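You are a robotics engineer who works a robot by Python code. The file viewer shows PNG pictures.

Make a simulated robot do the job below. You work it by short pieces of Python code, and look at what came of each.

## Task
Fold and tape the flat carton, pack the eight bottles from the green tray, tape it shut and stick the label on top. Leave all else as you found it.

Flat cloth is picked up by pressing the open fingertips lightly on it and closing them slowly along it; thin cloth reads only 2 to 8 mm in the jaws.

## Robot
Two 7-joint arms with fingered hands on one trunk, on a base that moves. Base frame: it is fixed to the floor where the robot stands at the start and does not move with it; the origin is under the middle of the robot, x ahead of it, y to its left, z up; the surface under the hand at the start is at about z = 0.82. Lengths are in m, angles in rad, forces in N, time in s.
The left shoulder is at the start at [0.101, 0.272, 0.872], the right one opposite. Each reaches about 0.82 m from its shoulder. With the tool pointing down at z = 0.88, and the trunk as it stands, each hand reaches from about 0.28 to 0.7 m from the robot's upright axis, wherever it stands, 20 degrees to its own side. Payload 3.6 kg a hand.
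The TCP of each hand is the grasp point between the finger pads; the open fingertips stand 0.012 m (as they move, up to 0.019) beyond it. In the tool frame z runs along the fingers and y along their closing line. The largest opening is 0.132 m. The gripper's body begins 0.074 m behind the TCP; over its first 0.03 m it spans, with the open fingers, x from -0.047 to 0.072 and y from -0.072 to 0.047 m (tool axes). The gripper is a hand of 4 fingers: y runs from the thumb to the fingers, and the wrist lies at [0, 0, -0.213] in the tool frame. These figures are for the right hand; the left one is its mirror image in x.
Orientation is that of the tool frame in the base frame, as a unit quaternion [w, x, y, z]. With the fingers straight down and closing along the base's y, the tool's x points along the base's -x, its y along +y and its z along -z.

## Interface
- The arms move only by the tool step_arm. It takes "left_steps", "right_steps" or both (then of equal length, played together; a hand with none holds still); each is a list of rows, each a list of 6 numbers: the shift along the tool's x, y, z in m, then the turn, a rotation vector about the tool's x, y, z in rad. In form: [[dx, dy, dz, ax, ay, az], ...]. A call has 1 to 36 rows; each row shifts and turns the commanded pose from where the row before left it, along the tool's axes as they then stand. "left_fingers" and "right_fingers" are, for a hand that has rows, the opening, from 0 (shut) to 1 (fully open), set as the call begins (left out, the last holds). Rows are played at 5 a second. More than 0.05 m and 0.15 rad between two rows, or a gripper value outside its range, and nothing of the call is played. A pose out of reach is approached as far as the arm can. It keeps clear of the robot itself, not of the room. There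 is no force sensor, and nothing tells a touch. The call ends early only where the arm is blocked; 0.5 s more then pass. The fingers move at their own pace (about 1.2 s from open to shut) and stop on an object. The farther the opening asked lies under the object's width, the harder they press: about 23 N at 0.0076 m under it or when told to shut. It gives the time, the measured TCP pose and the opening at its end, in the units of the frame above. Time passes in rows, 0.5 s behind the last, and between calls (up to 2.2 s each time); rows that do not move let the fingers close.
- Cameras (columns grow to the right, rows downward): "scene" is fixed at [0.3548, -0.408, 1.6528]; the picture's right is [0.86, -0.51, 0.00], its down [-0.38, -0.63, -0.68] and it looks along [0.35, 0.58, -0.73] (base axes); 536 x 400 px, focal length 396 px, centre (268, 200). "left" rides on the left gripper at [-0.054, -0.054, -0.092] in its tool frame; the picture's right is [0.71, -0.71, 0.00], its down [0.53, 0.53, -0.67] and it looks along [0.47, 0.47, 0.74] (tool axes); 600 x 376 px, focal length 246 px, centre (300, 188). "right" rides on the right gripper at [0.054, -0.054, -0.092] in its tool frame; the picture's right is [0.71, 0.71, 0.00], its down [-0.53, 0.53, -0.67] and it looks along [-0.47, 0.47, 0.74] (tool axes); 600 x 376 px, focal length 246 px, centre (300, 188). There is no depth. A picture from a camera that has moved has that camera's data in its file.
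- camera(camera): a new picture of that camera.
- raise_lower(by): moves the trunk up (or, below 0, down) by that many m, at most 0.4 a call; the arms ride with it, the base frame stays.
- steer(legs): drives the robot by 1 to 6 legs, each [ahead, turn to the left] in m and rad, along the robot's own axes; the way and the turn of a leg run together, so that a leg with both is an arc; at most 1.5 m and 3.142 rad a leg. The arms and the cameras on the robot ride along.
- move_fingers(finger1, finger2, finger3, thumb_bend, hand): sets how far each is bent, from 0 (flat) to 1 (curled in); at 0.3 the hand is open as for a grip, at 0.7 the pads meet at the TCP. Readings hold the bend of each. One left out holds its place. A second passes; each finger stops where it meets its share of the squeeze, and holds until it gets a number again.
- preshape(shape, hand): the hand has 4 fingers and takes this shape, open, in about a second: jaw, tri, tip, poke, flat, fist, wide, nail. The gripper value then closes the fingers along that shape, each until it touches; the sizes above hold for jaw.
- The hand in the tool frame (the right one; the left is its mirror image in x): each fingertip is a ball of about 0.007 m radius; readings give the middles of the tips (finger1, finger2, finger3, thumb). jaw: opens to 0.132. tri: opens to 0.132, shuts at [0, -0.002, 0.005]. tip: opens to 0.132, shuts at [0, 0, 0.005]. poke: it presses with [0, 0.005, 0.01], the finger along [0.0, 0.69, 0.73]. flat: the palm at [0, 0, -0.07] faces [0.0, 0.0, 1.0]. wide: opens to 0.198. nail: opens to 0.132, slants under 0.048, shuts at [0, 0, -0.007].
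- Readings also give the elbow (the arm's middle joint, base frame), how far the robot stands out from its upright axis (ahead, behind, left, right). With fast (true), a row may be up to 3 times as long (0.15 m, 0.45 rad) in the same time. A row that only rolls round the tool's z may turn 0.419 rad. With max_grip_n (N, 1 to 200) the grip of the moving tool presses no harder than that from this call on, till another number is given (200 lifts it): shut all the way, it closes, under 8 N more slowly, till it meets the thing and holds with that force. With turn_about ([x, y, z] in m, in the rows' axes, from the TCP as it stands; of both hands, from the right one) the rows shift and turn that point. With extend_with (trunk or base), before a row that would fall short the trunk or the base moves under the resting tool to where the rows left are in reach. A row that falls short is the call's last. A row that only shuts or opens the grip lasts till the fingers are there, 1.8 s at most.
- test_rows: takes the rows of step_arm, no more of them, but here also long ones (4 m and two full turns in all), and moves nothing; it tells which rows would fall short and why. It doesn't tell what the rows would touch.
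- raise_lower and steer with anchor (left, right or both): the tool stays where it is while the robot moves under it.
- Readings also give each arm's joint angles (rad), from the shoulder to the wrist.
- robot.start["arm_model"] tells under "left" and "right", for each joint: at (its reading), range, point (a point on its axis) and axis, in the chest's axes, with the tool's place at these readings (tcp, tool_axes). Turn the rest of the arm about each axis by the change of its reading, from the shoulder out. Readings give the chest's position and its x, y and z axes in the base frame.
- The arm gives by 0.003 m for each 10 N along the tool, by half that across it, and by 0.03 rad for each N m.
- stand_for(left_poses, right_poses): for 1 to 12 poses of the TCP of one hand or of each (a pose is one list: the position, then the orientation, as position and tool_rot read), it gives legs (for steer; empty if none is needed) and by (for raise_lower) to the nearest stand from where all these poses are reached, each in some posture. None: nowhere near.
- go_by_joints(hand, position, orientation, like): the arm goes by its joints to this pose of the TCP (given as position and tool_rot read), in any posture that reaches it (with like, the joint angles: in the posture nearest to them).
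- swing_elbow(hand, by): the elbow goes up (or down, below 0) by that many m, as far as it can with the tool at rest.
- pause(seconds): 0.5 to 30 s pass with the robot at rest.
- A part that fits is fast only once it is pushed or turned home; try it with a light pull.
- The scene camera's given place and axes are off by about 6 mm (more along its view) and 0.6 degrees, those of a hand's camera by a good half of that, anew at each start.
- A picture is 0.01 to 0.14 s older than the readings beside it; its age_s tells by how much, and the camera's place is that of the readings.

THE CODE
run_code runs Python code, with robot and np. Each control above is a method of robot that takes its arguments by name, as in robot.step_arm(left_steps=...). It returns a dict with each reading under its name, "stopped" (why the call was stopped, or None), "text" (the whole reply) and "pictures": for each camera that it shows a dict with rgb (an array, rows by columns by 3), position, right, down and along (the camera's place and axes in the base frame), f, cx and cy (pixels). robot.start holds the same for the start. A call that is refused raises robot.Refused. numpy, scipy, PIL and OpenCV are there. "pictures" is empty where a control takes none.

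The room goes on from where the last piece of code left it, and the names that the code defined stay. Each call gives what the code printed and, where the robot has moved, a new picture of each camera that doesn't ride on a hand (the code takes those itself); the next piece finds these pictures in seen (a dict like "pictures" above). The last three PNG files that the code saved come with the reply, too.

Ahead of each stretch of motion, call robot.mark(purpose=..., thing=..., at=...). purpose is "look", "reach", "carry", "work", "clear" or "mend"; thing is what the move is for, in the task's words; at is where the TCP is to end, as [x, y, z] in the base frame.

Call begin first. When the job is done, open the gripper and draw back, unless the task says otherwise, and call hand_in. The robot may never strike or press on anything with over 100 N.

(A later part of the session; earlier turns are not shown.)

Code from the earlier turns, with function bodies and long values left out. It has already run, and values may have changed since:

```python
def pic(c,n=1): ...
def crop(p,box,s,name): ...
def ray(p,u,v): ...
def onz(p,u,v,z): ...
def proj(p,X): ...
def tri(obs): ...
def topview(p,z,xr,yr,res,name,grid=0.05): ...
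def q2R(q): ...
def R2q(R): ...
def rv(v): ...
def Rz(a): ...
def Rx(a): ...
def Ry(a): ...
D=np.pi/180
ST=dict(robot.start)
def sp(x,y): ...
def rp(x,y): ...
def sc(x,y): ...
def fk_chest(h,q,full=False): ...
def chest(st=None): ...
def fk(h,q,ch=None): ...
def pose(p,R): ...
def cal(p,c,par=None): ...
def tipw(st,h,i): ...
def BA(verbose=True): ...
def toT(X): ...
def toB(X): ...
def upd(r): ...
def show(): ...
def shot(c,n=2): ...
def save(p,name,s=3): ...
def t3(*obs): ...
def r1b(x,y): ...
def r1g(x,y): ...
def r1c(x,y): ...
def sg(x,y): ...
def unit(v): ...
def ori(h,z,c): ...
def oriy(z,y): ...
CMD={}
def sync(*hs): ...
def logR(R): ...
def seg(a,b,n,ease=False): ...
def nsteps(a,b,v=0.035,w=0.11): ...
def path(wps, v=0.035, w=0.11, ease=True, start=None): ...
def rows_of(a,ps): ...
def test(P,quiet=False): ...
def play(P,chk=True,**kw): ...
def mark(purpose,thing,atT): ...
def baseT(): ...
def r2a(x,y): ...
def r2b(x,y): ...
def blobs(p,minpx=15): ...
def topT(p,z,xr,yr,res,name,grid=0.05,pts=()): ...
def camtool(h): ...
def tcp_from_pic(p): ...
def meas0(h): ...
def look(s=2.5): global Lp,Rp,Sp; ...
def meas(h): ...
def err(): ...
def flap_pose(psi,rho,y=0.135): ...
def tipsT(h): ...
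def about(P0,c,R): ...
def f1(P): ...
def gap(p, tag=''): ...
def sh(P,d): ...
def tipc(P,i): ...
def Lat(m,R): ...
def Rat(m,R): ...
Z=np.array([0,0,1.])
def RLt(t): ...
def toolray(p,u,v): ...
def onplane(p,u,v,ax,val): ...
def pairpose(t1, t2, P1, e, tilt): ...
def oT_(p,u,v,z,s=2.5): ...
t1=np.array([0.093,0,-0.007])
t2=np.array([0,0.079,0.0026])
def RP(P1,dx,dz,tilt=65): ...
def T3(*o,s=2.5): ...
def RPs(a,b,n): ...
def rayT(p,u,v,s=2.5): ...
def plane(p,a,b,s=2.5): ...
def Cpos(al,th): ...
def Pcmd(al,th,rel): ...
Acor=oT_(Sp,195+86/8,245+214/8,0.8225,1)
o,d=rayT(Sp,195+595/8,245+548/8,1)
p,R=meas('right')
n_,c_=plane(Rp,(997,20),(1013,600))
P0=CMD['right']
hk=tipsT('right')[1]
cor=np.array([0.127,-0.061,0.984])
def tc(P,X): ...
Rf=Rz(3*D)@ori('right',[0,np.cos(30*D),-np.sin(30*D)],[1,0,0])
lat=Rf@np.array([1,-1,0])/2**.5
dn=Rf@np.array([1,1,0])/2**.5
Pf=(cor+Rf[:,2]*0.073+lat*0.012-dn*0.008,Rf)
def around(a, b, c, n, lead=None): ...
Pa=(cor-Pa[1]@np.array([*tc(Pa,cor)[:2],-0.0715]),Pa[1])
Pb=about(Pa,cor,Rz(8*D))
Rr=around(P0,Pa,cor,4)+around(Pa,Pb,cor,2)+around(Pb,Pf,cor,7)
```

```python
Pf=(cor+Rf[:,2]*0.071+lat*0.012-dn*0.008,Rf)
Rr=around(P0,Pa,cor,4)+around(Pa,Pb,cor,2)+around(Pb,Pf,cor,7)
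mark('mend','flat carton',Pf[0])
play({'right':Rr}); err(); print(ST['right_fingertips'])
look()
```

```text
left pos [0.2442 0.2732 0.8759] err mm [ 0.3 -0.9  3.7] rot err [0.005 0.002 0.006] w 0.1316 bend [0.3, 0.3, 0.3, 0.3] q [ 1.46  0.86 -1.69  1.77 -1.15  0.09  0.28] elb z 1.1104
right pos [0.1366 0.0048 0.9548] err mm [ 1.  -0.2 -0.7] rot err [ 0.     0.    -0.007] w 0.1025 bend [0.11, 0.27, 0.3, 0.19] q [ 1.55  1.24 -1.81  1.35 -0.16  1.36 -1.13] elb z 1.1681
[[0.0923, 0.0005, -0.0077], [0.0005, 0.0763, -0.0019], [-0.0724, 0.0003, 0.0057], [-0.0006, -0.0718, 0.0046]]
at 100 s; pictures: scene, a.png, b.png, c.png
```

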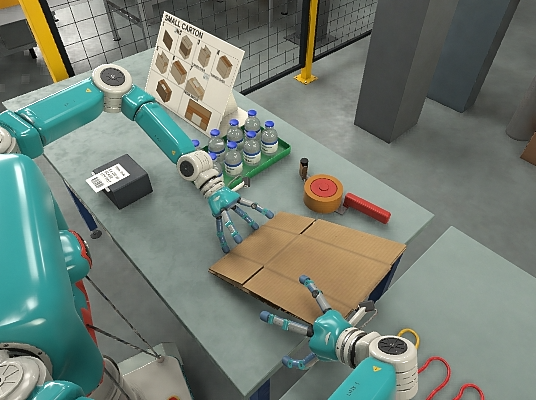

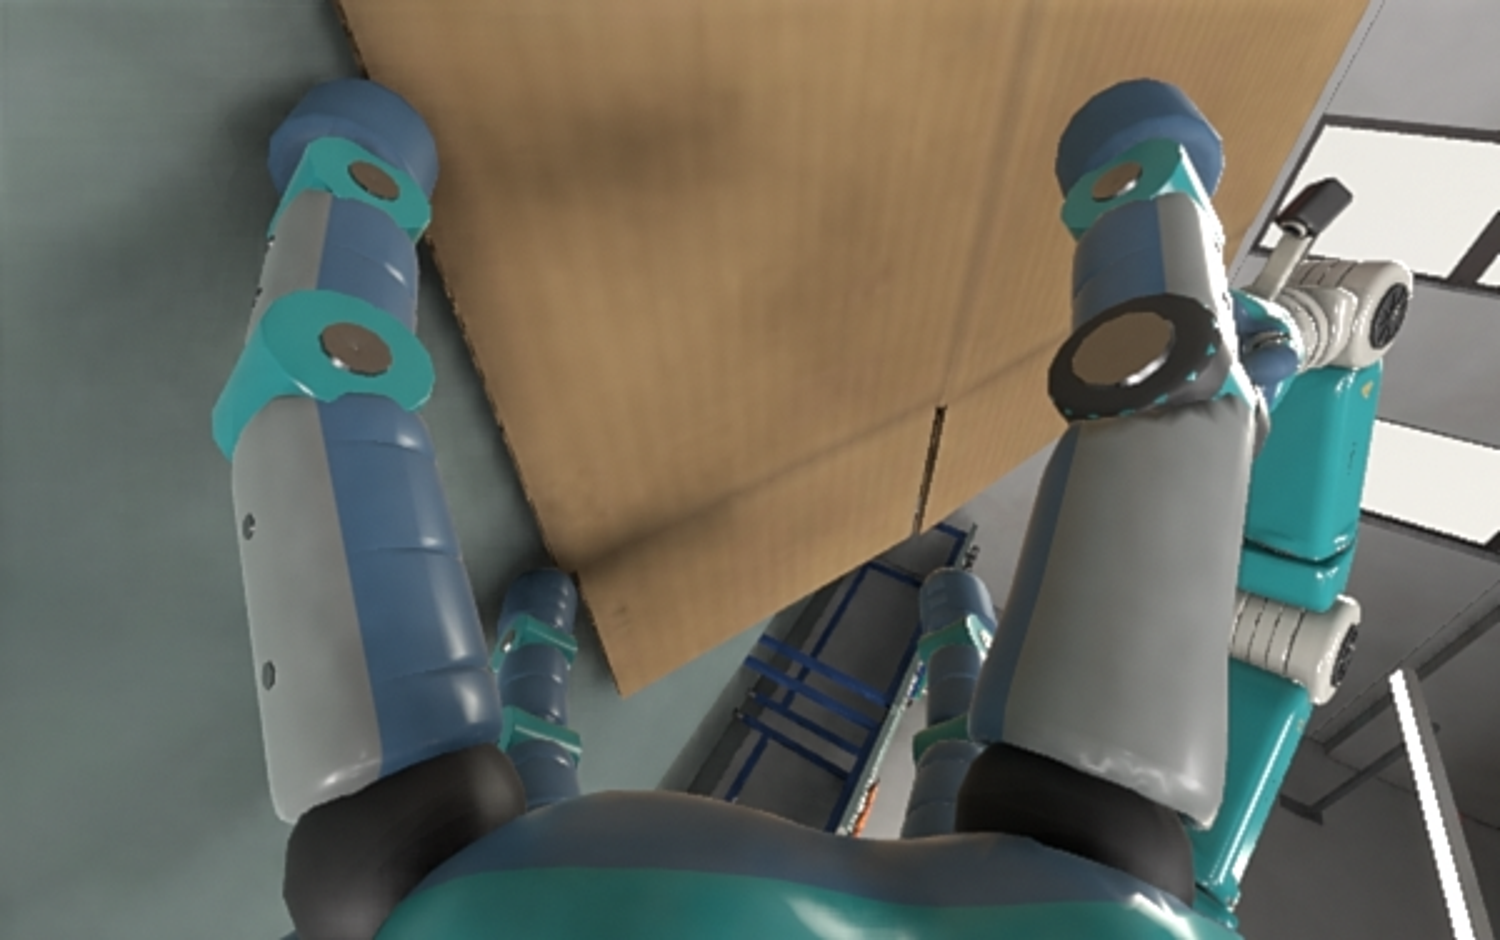

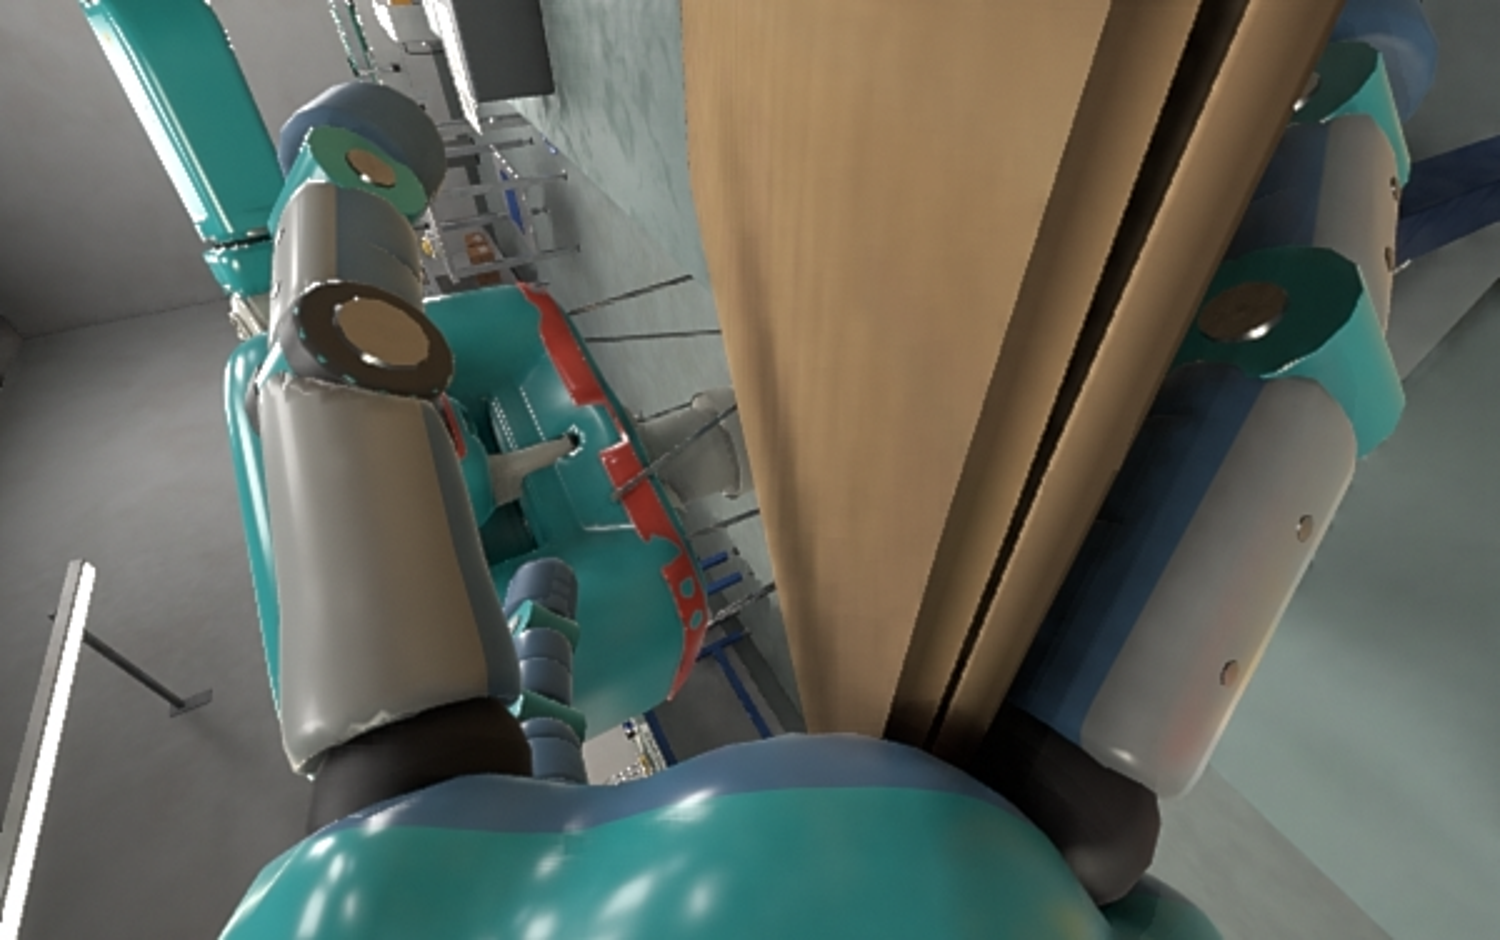

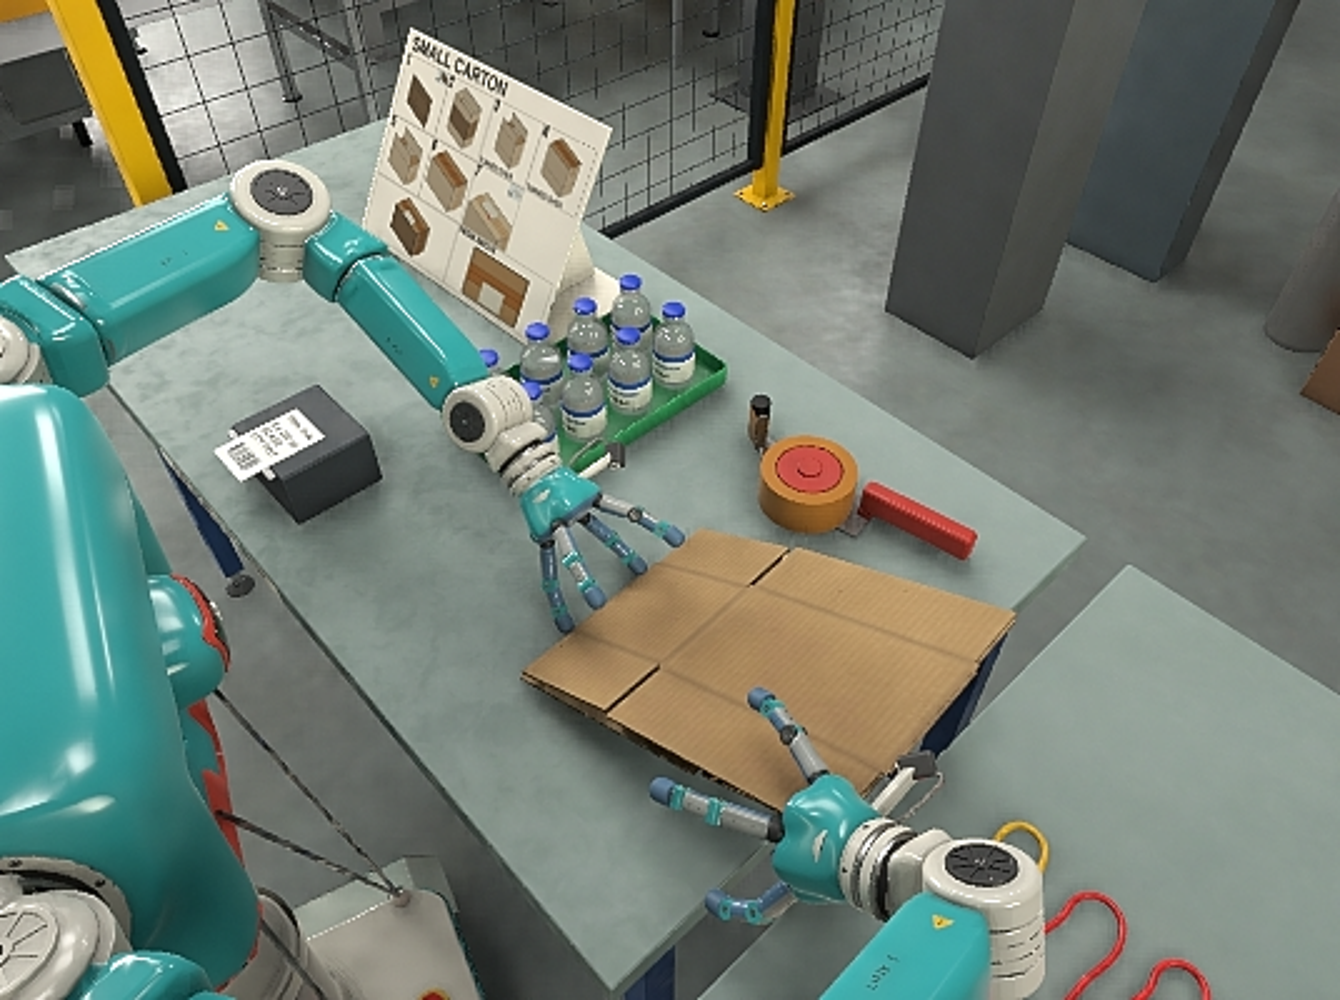

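```python
print('slot in',T3((Sp,660,667),(Lp,941,407)))
print('BC corner',T3((Sp,608,713),(Lp,920,532)))
print('A corner',oT_(Sp,523,675,0.826),oT_(Lp,622,696,0.826),'notch',oT_(Lp,577,572,0.826),oT_(Lp,367,72,0.826))
o,d=rayT(Sp,1015,613); print([np.round(o+d*(z-o[2])/d[2],4) for z in (0.975,0.98,0.985)])
o,d=rayT(Sp,977,664); print([np.round(o+d*(z-o[2])/d[2],4) for z in (0.975,0.98,0.985)])
for a,b in [((1110,0),(885,735)),((1200,0),(930,745)),((1345,0),(985,740))]:
    n_,c_=plane(Rp,a,b); print(np.round(n_,3),[round((c_-n_[0]*0.18-n_[2]*z)/n_[1],4) for z in (0.975,0.98,0.985)])
p,R=meas('right'); print('palm',p-R[:,2]*0.074)
crop(Sp,(195,245,365,385),8,'a.png')
```

```text
slot in (array([0.1991, 0.1629, 0.8895]), [[-0.3, 0.1], [0.3, -0.7]])
BC corner (array([0.1329, 0.1563, 0.8931]), [[0.1, 0.0], [-0.0, 0.2]])
A corner [0.123  0.2775 0.826 ] [0.1154 0.2728 0.826 ] notch [0.1876 0.2801 0.826 ] [0.3034 0.2958 0.826 ]
[array([ 0.4193, -0.0425,  0.975 ]), array([ 0.4152, -0.0438,  0.98  ]), array([ 0.411, -0.045,  0.985])]
[array([ 0.3529, -0.051 ,  0.975 ]), array([ 0.3492, -0.0521,  0.98  ]), array([ 0.3456, -0.0533,  0.985 ])]
[-0.039  0.817  0.575] [np.float64(-0.056), np.float64(-0.0596), np.float64(-0.0631)]
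[-0.065  0.864  0.499] [np.float64(-0.0601), np.float64(-0.0629), np.float64(-0.0658)]
[-0.067  0.921  0.383] [np.float64(-0.0639), np.float64(-0.066), np.float64(-0.0681)]
palm [ 0.1395 -0.0592  0.9917]
at 100 s; pictures: a.png
```

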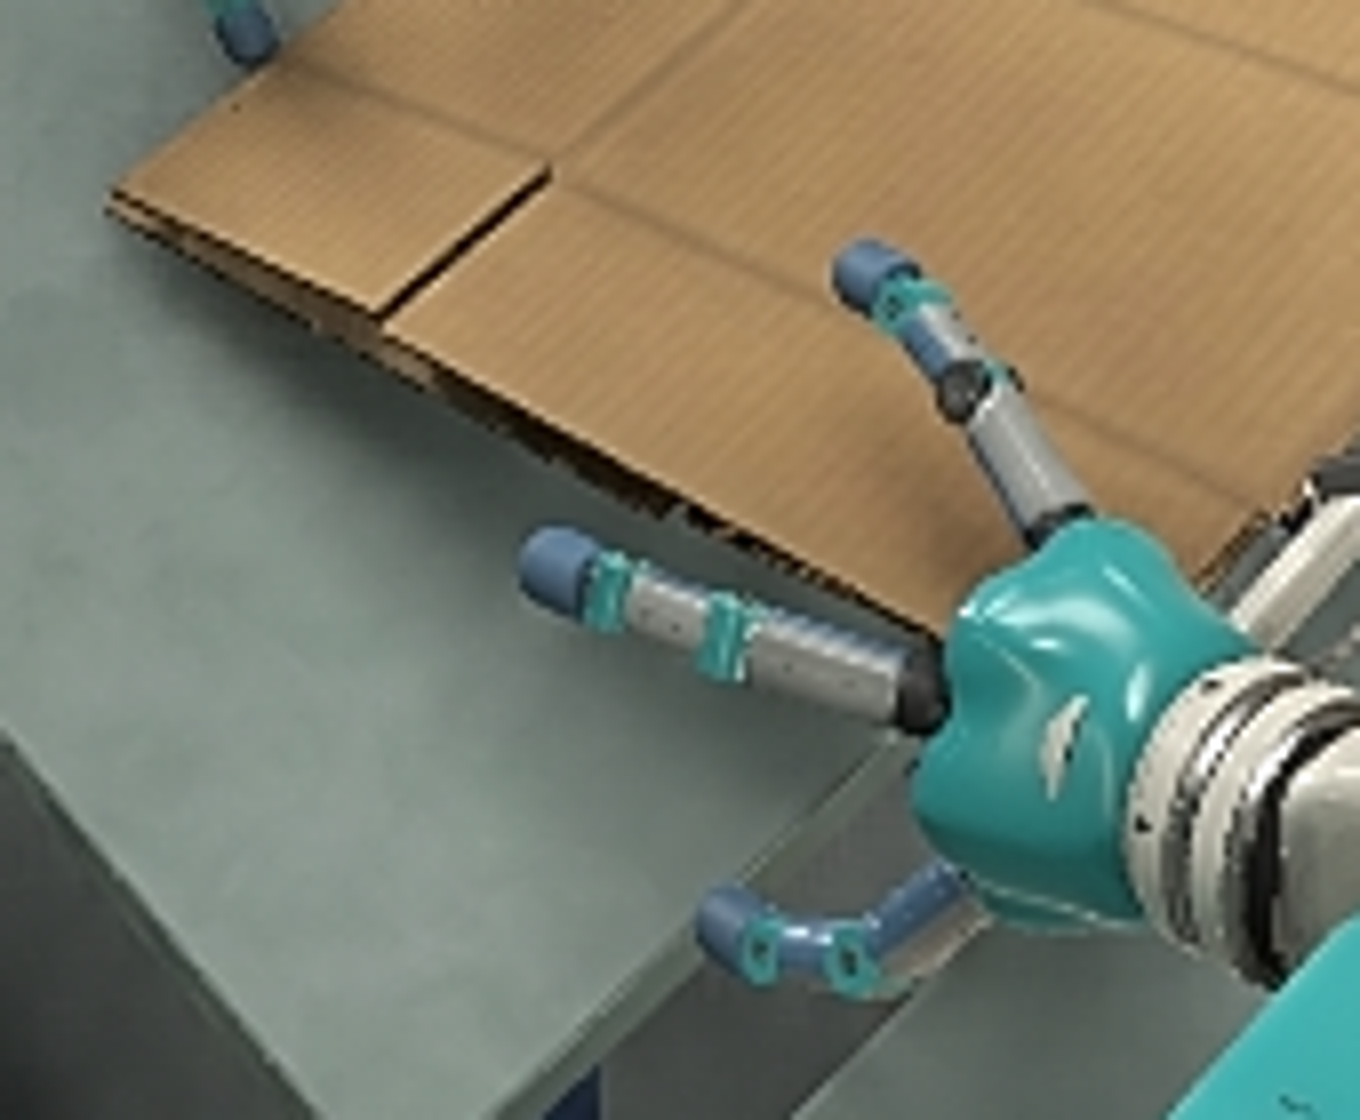

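```python
uA5=np.array([-np.sin(5*D),np.cos(5*D),0]); nA5=np.array([np.cos(5*D),np.sin(5*D),0])
dCA=uA5*np.cos(24.5*D)-Z*np.sin(24.5*D)
LA0=CMD['left']; LA=sh(LA0,nA5*0.015+uA5*0.000)
Pf2=about(Pf,np.array([0.145,-0.064,0.982]),Rz(3*D))
P=path({'left':[sh(LA0,uA5*0.002+Z*0.003+nA5*0.004),sh(LA,uA5*0.001+Z*0.003),LA,None],'right':[None,Pf2,None,sh(Pf2,dCA*0.027)]},v=[0.006,0.006,0.004,0.003],ease=False)
mark('work','flat carton',P['right'][-1][0])
play(P); err(); print(np.round(tipsT('left')[:2],4))
look()
```

```text
left pos [0.2591 0.2796 0.8756] err mm [0.2 4.1 3.4] rot err [ 0.028  0.004 -0.008] w 0.1318 bend [0.29, 0.29, 0.3, 0.3] q [ 1.37  0.87 -1.55  1.71 -1.12  0.23  0.18] elb z 1.0915
right pos [0.1305 0.0209 0.9469] err mm [ 0.7 -8.   2.7] rot err [ 0.001 -0.015 -0.031] w 0.1025 bend [0.11, 0.27, 0.3, 0.19] q [ 1.54  1.24 -1.79  1.41 -0.18  1.31 -1.14] elb z 1.1644
[[0.31   0.3052 0.8288]
 [0.2062 0.3009 0.8284]]
at 104 s; pictures: scene, a.png, b.png, c.png
```

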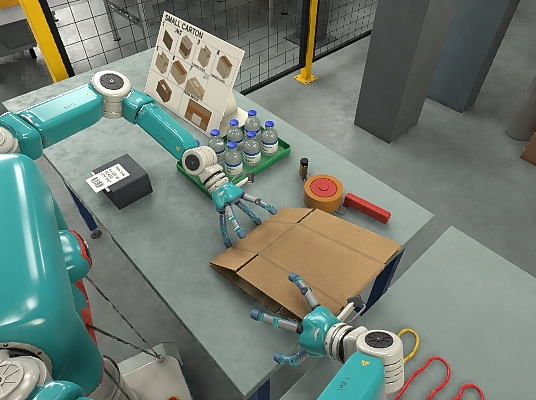

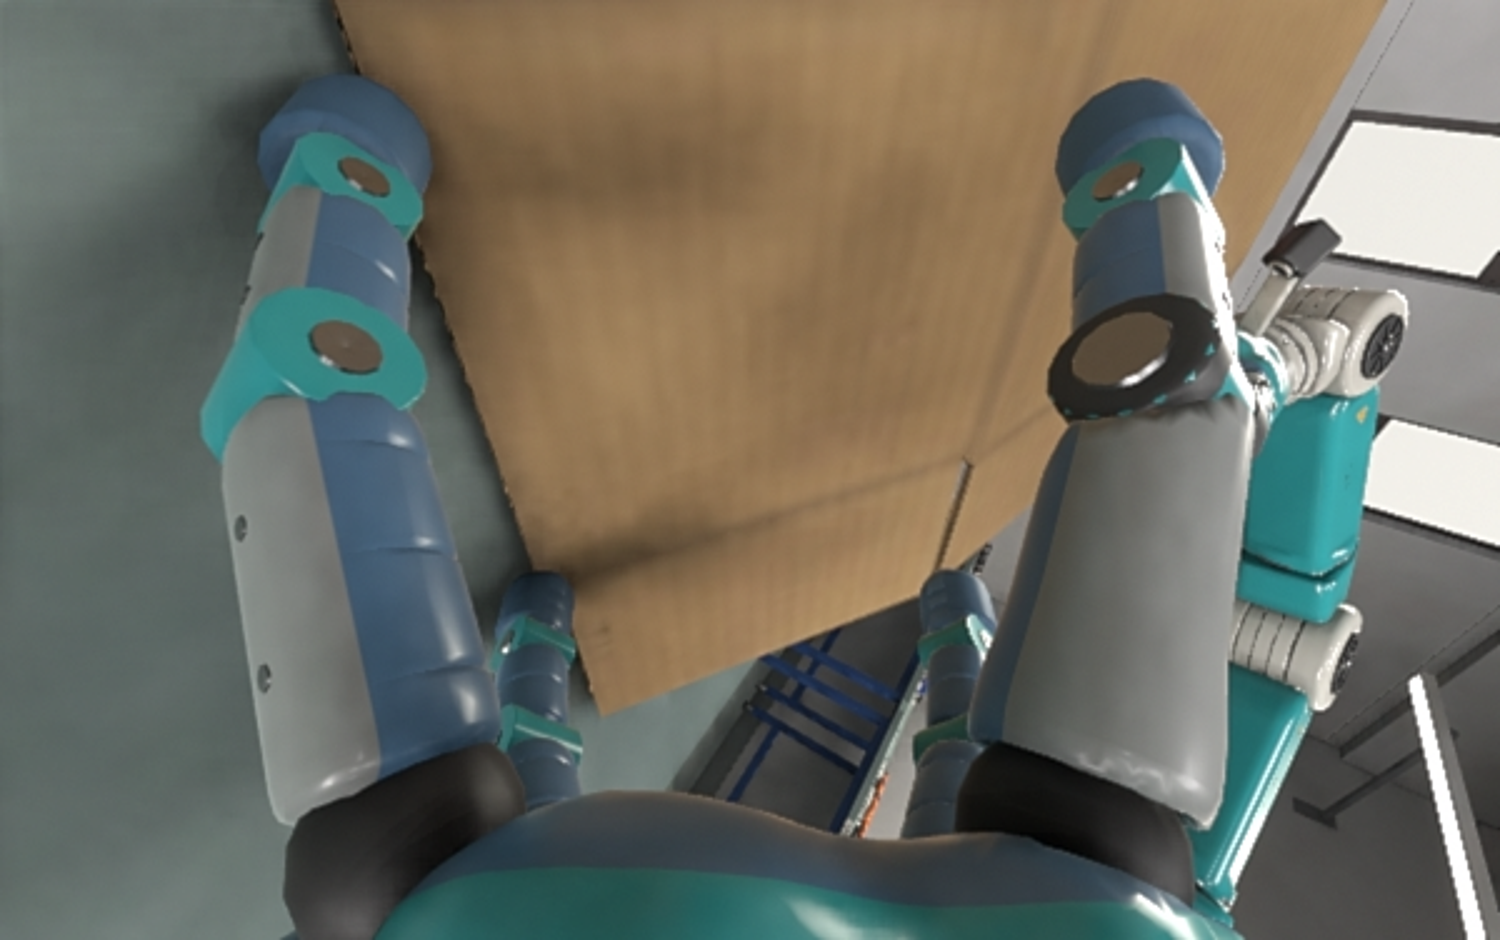

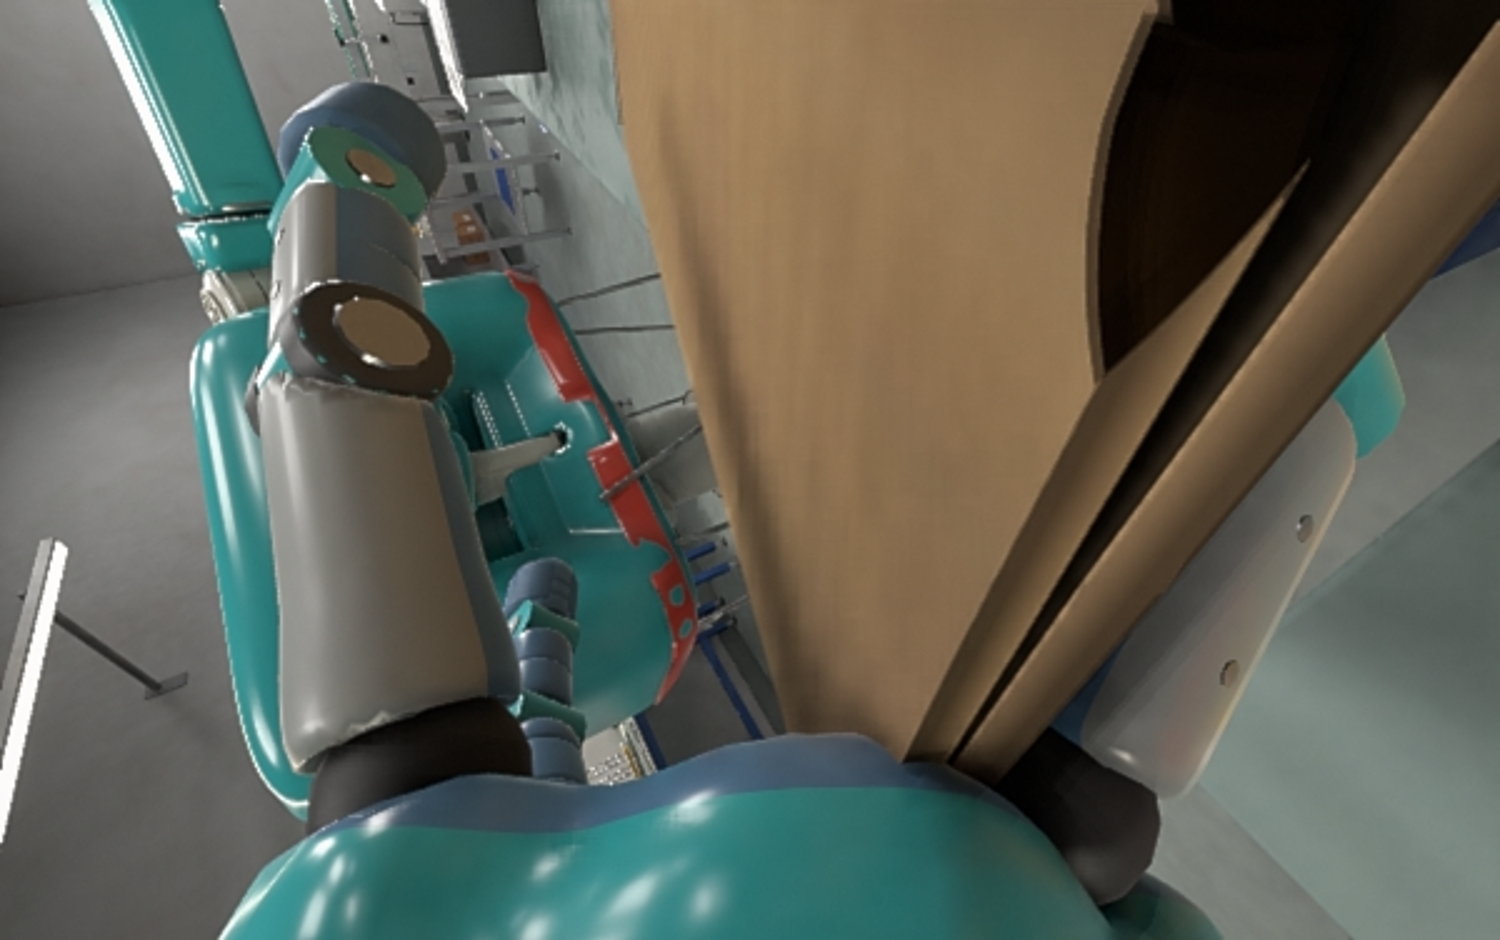

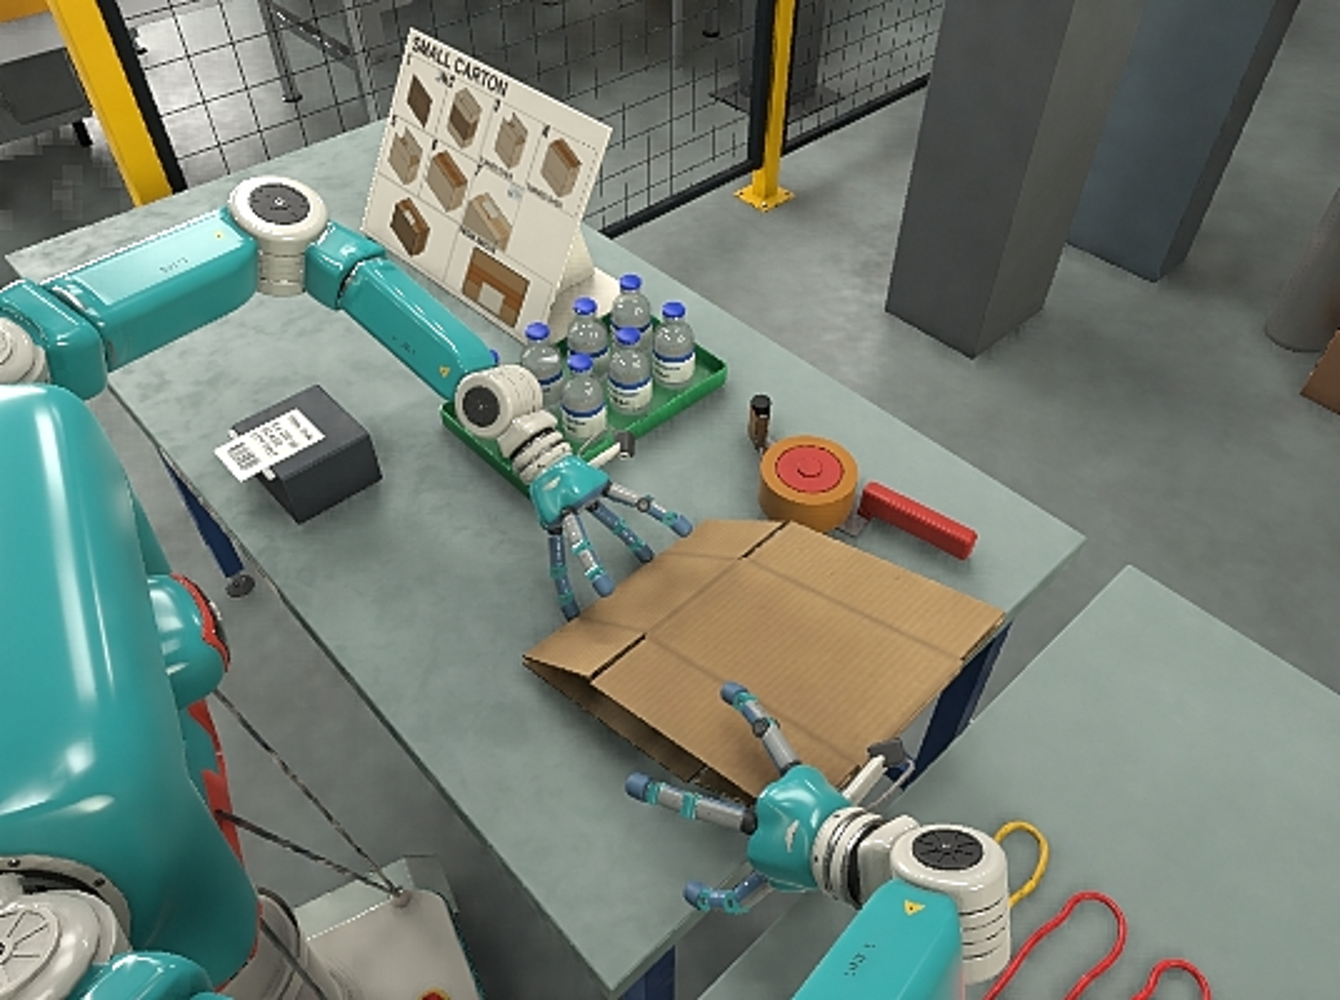

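```python
R0=CMD['right']; L0=CMD['left']
nCA=-(uA5*np.sin(24.5*D)+Z*np.cos(24.5*D))
R1=sh(R0,dCA*0.010+nCA*0.004); R2_=sh(R0,dCA*0.0225+nCA*0.020)
P=path({'right':[R1,R2_]},v=0.004,ease=False)
mark('work','flat carton',R2_[0])
play(P); err(); print(np.round(tipsT('left')[:2],4))
look()
```

```text
left pos [0.2589 0.2779 0.875 ] err mm [0.1 2.5 2.8] rot err [ 0.019  0.007 -0.005] w 0.1313 bend [0.31, 0.31, 0.3, 0.3] q [ 1.37  0.86 -1.55  1.71 -1.12  0.22  0.18] elb z 1.0923
right pos [0.1283 0.0389 0.9175] err mm [-0.4 -2.1  0.8] rot err [ 0.003 -0.004 -0.007] w 0.1025 bend [0.11, 0.27, 0.3, 0.19] q [ 1.49  1.2  -1.79  1.42 -0.19  1.27 -1.17] elb z 1.1505
[[0.308  0.3005 0.8286]
 [0.2075 0.296  0.8291]]
at 106 s; pictures: scene, a.png, b.png, c.png
```

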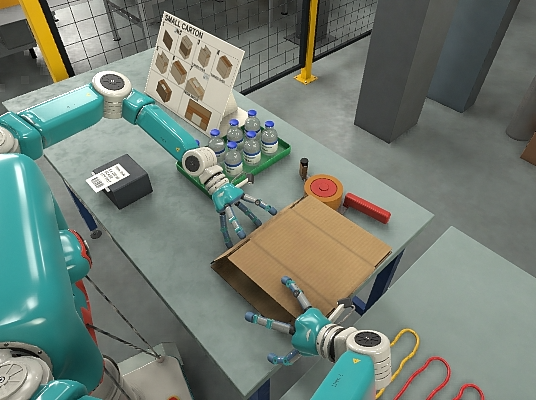

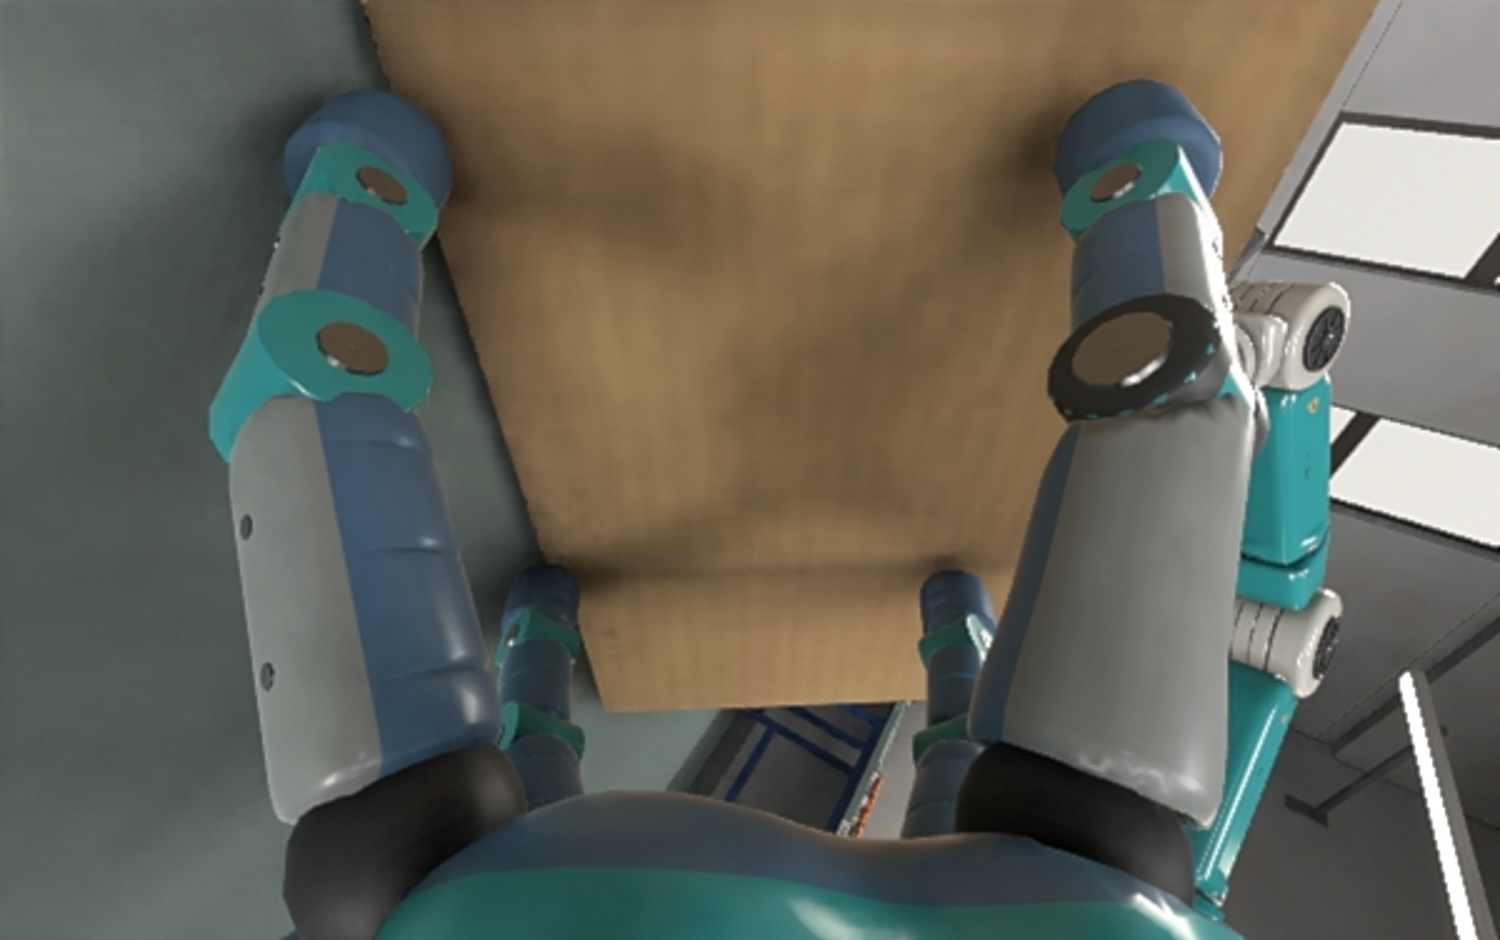

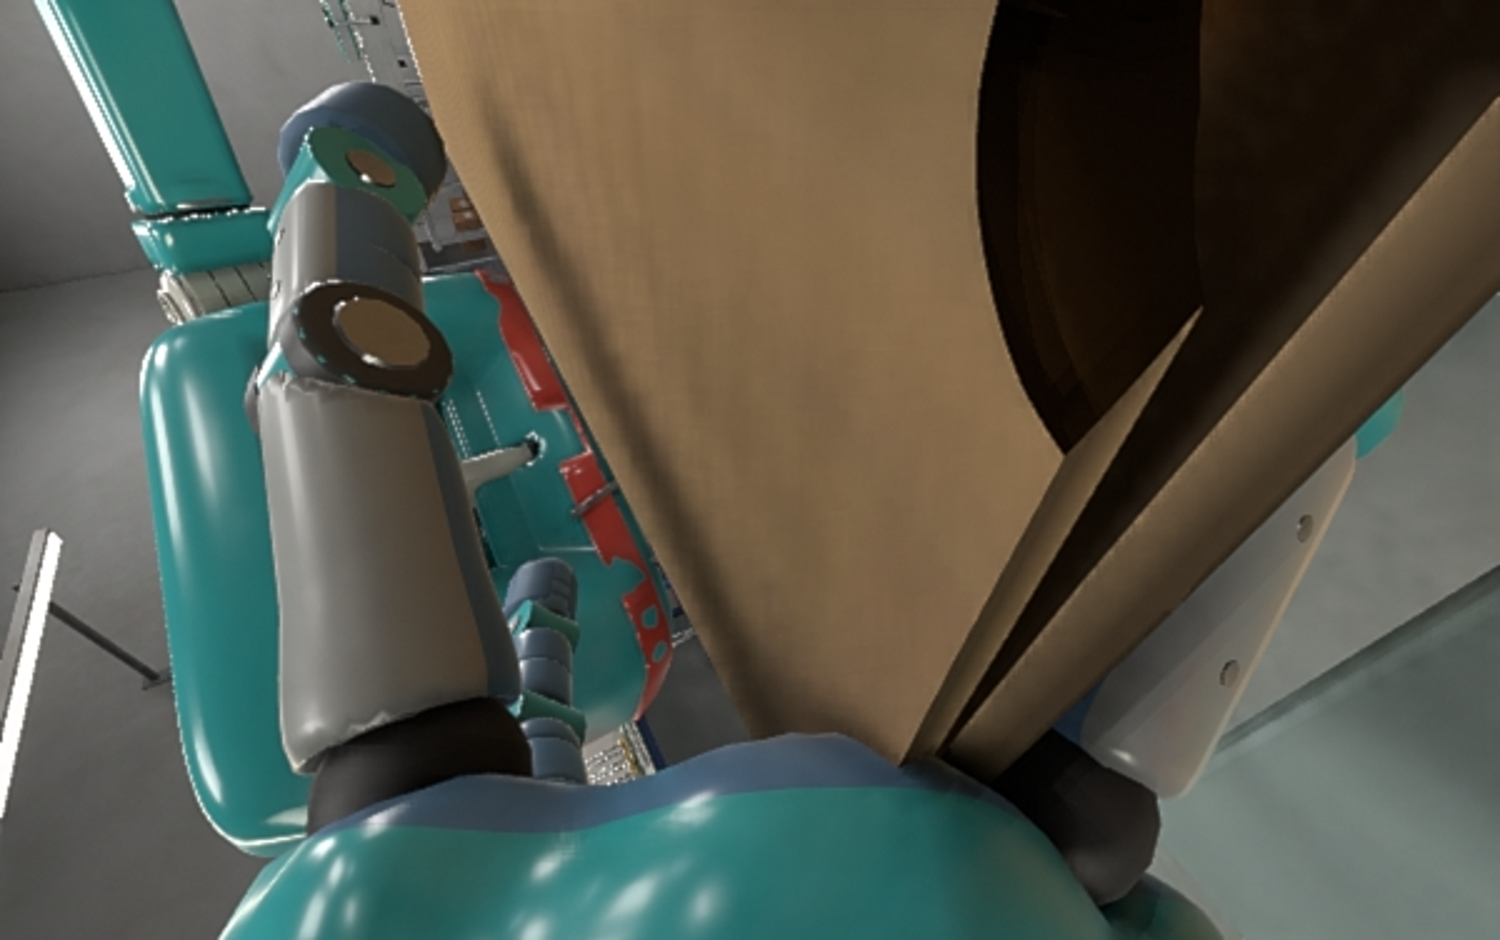

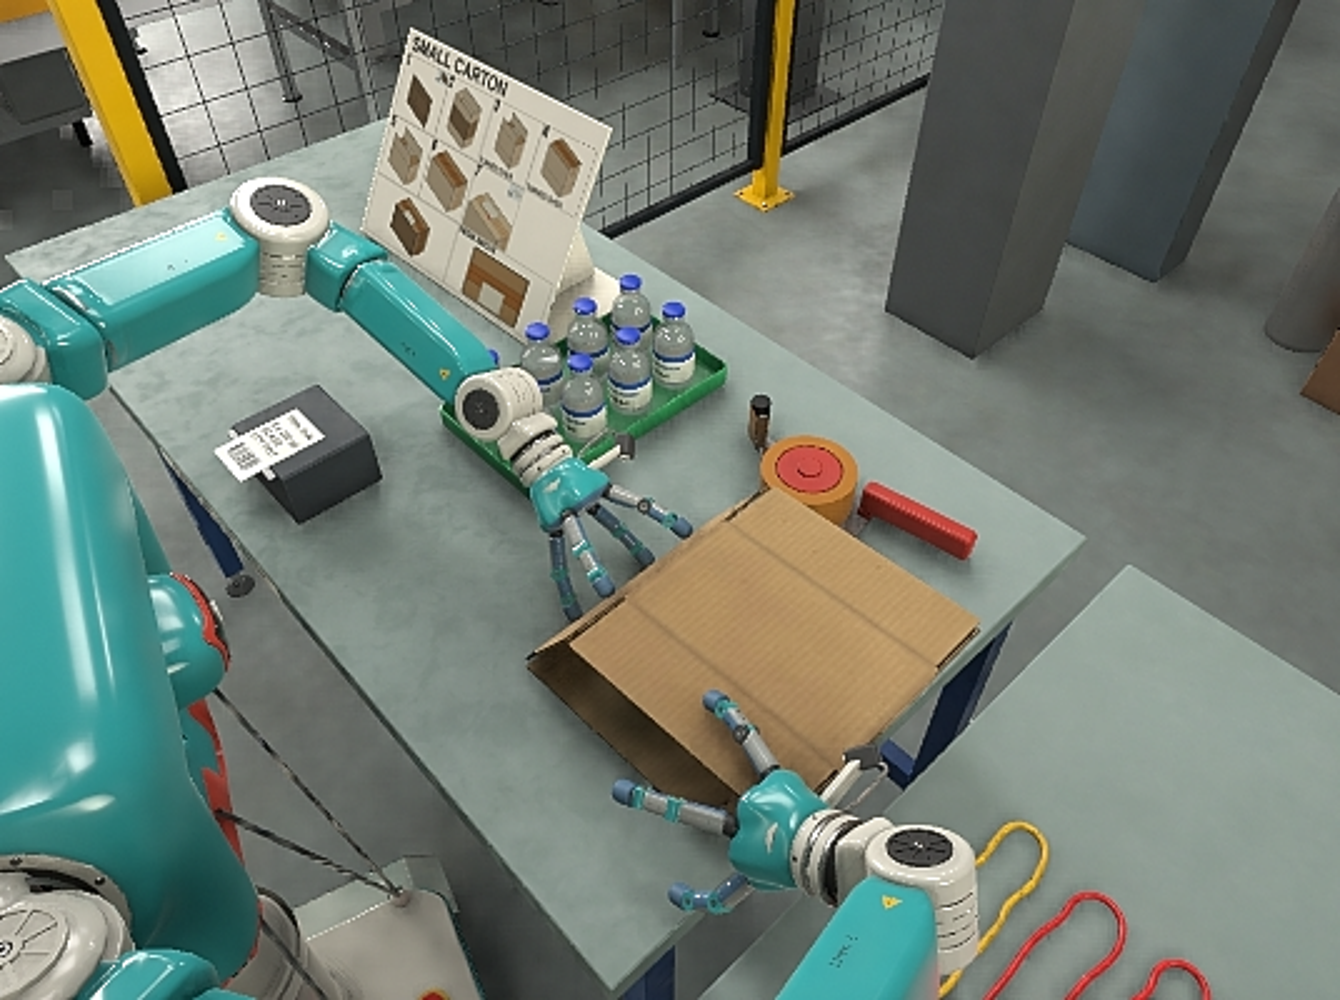

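```python
R0=CMD['right']; L0=sh(CMD['left'],Z*0.0025); cA=np.array([0.255,0.29,0.82])
def mv(P,s): return sh(about(P,cA,Rz(-3*D*s)),[-0.062*s,0,0])
ss=[0.04,0.14,0.3,0.5,0.7,0.86,0.96,1.0]
P={'left':[mv(L0,s) for s in ss],'right':[mv(R0,s) for s in ss]}
mark('carry','flat carton',P['right'][-1][0])
play(P); err()
R1=CMD['right']
P=path({'right':[sh(R1,[0,-0.012,-0.008]),sh(R1,[0,-0.026,-0.018])]},v=0.006,ease=False)
mark('clear','flat carton',P['right'][-1][0])
play(P); err()
look()
```

```text
left pos [0.1963 0.2771 0.8753] err mm [0.2 1.8 0.6] rot err [ 0.007 -0.003  0.001] w 0.1312 bend [0.3, 0.31, 0.3, 0.3] q [ 1.62  0.85 -1.91  1.91 -1.13 -0.09  0.31] elb z 1.1527
right pos [0.0537 0.0486 0.9178] err mm [-0.2  0.6  1.1] rot err [ 0.004 -0.004 -0.003] w 0.1025 bend [0.11, 0.27, 0.3, 0.19] q [ 1.49  1.44 -1.83  1.8  -0.23  1.09 -1.16] elb z 1.1686
left pos [0.1967 0.2762 0.8761] err mm [0.6 1.  1.3] rot err [ 0.007  0.    -0.001] w 0.1317 bend [0.3, 0.3, 0.3, 0.3] q [ 1.62  0.85 -1.91  1.91 -1.13 -0.09  0.32] elb z 1.1491
right pos [0.0533 0.0216 0.899 ] err mm [-0.6 -0.4  0.3] rot err [ 0.005 -0.001  0.001] w 0.1025 bend [0.11, 0.27, 0.3, 0.19] q [ 1.43  1.42 -1.83  1.7  -0.23  1.15 -1.23] elb z 1.1601
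at 110 s; pictures: scene, a.png, b.png, c.png
```

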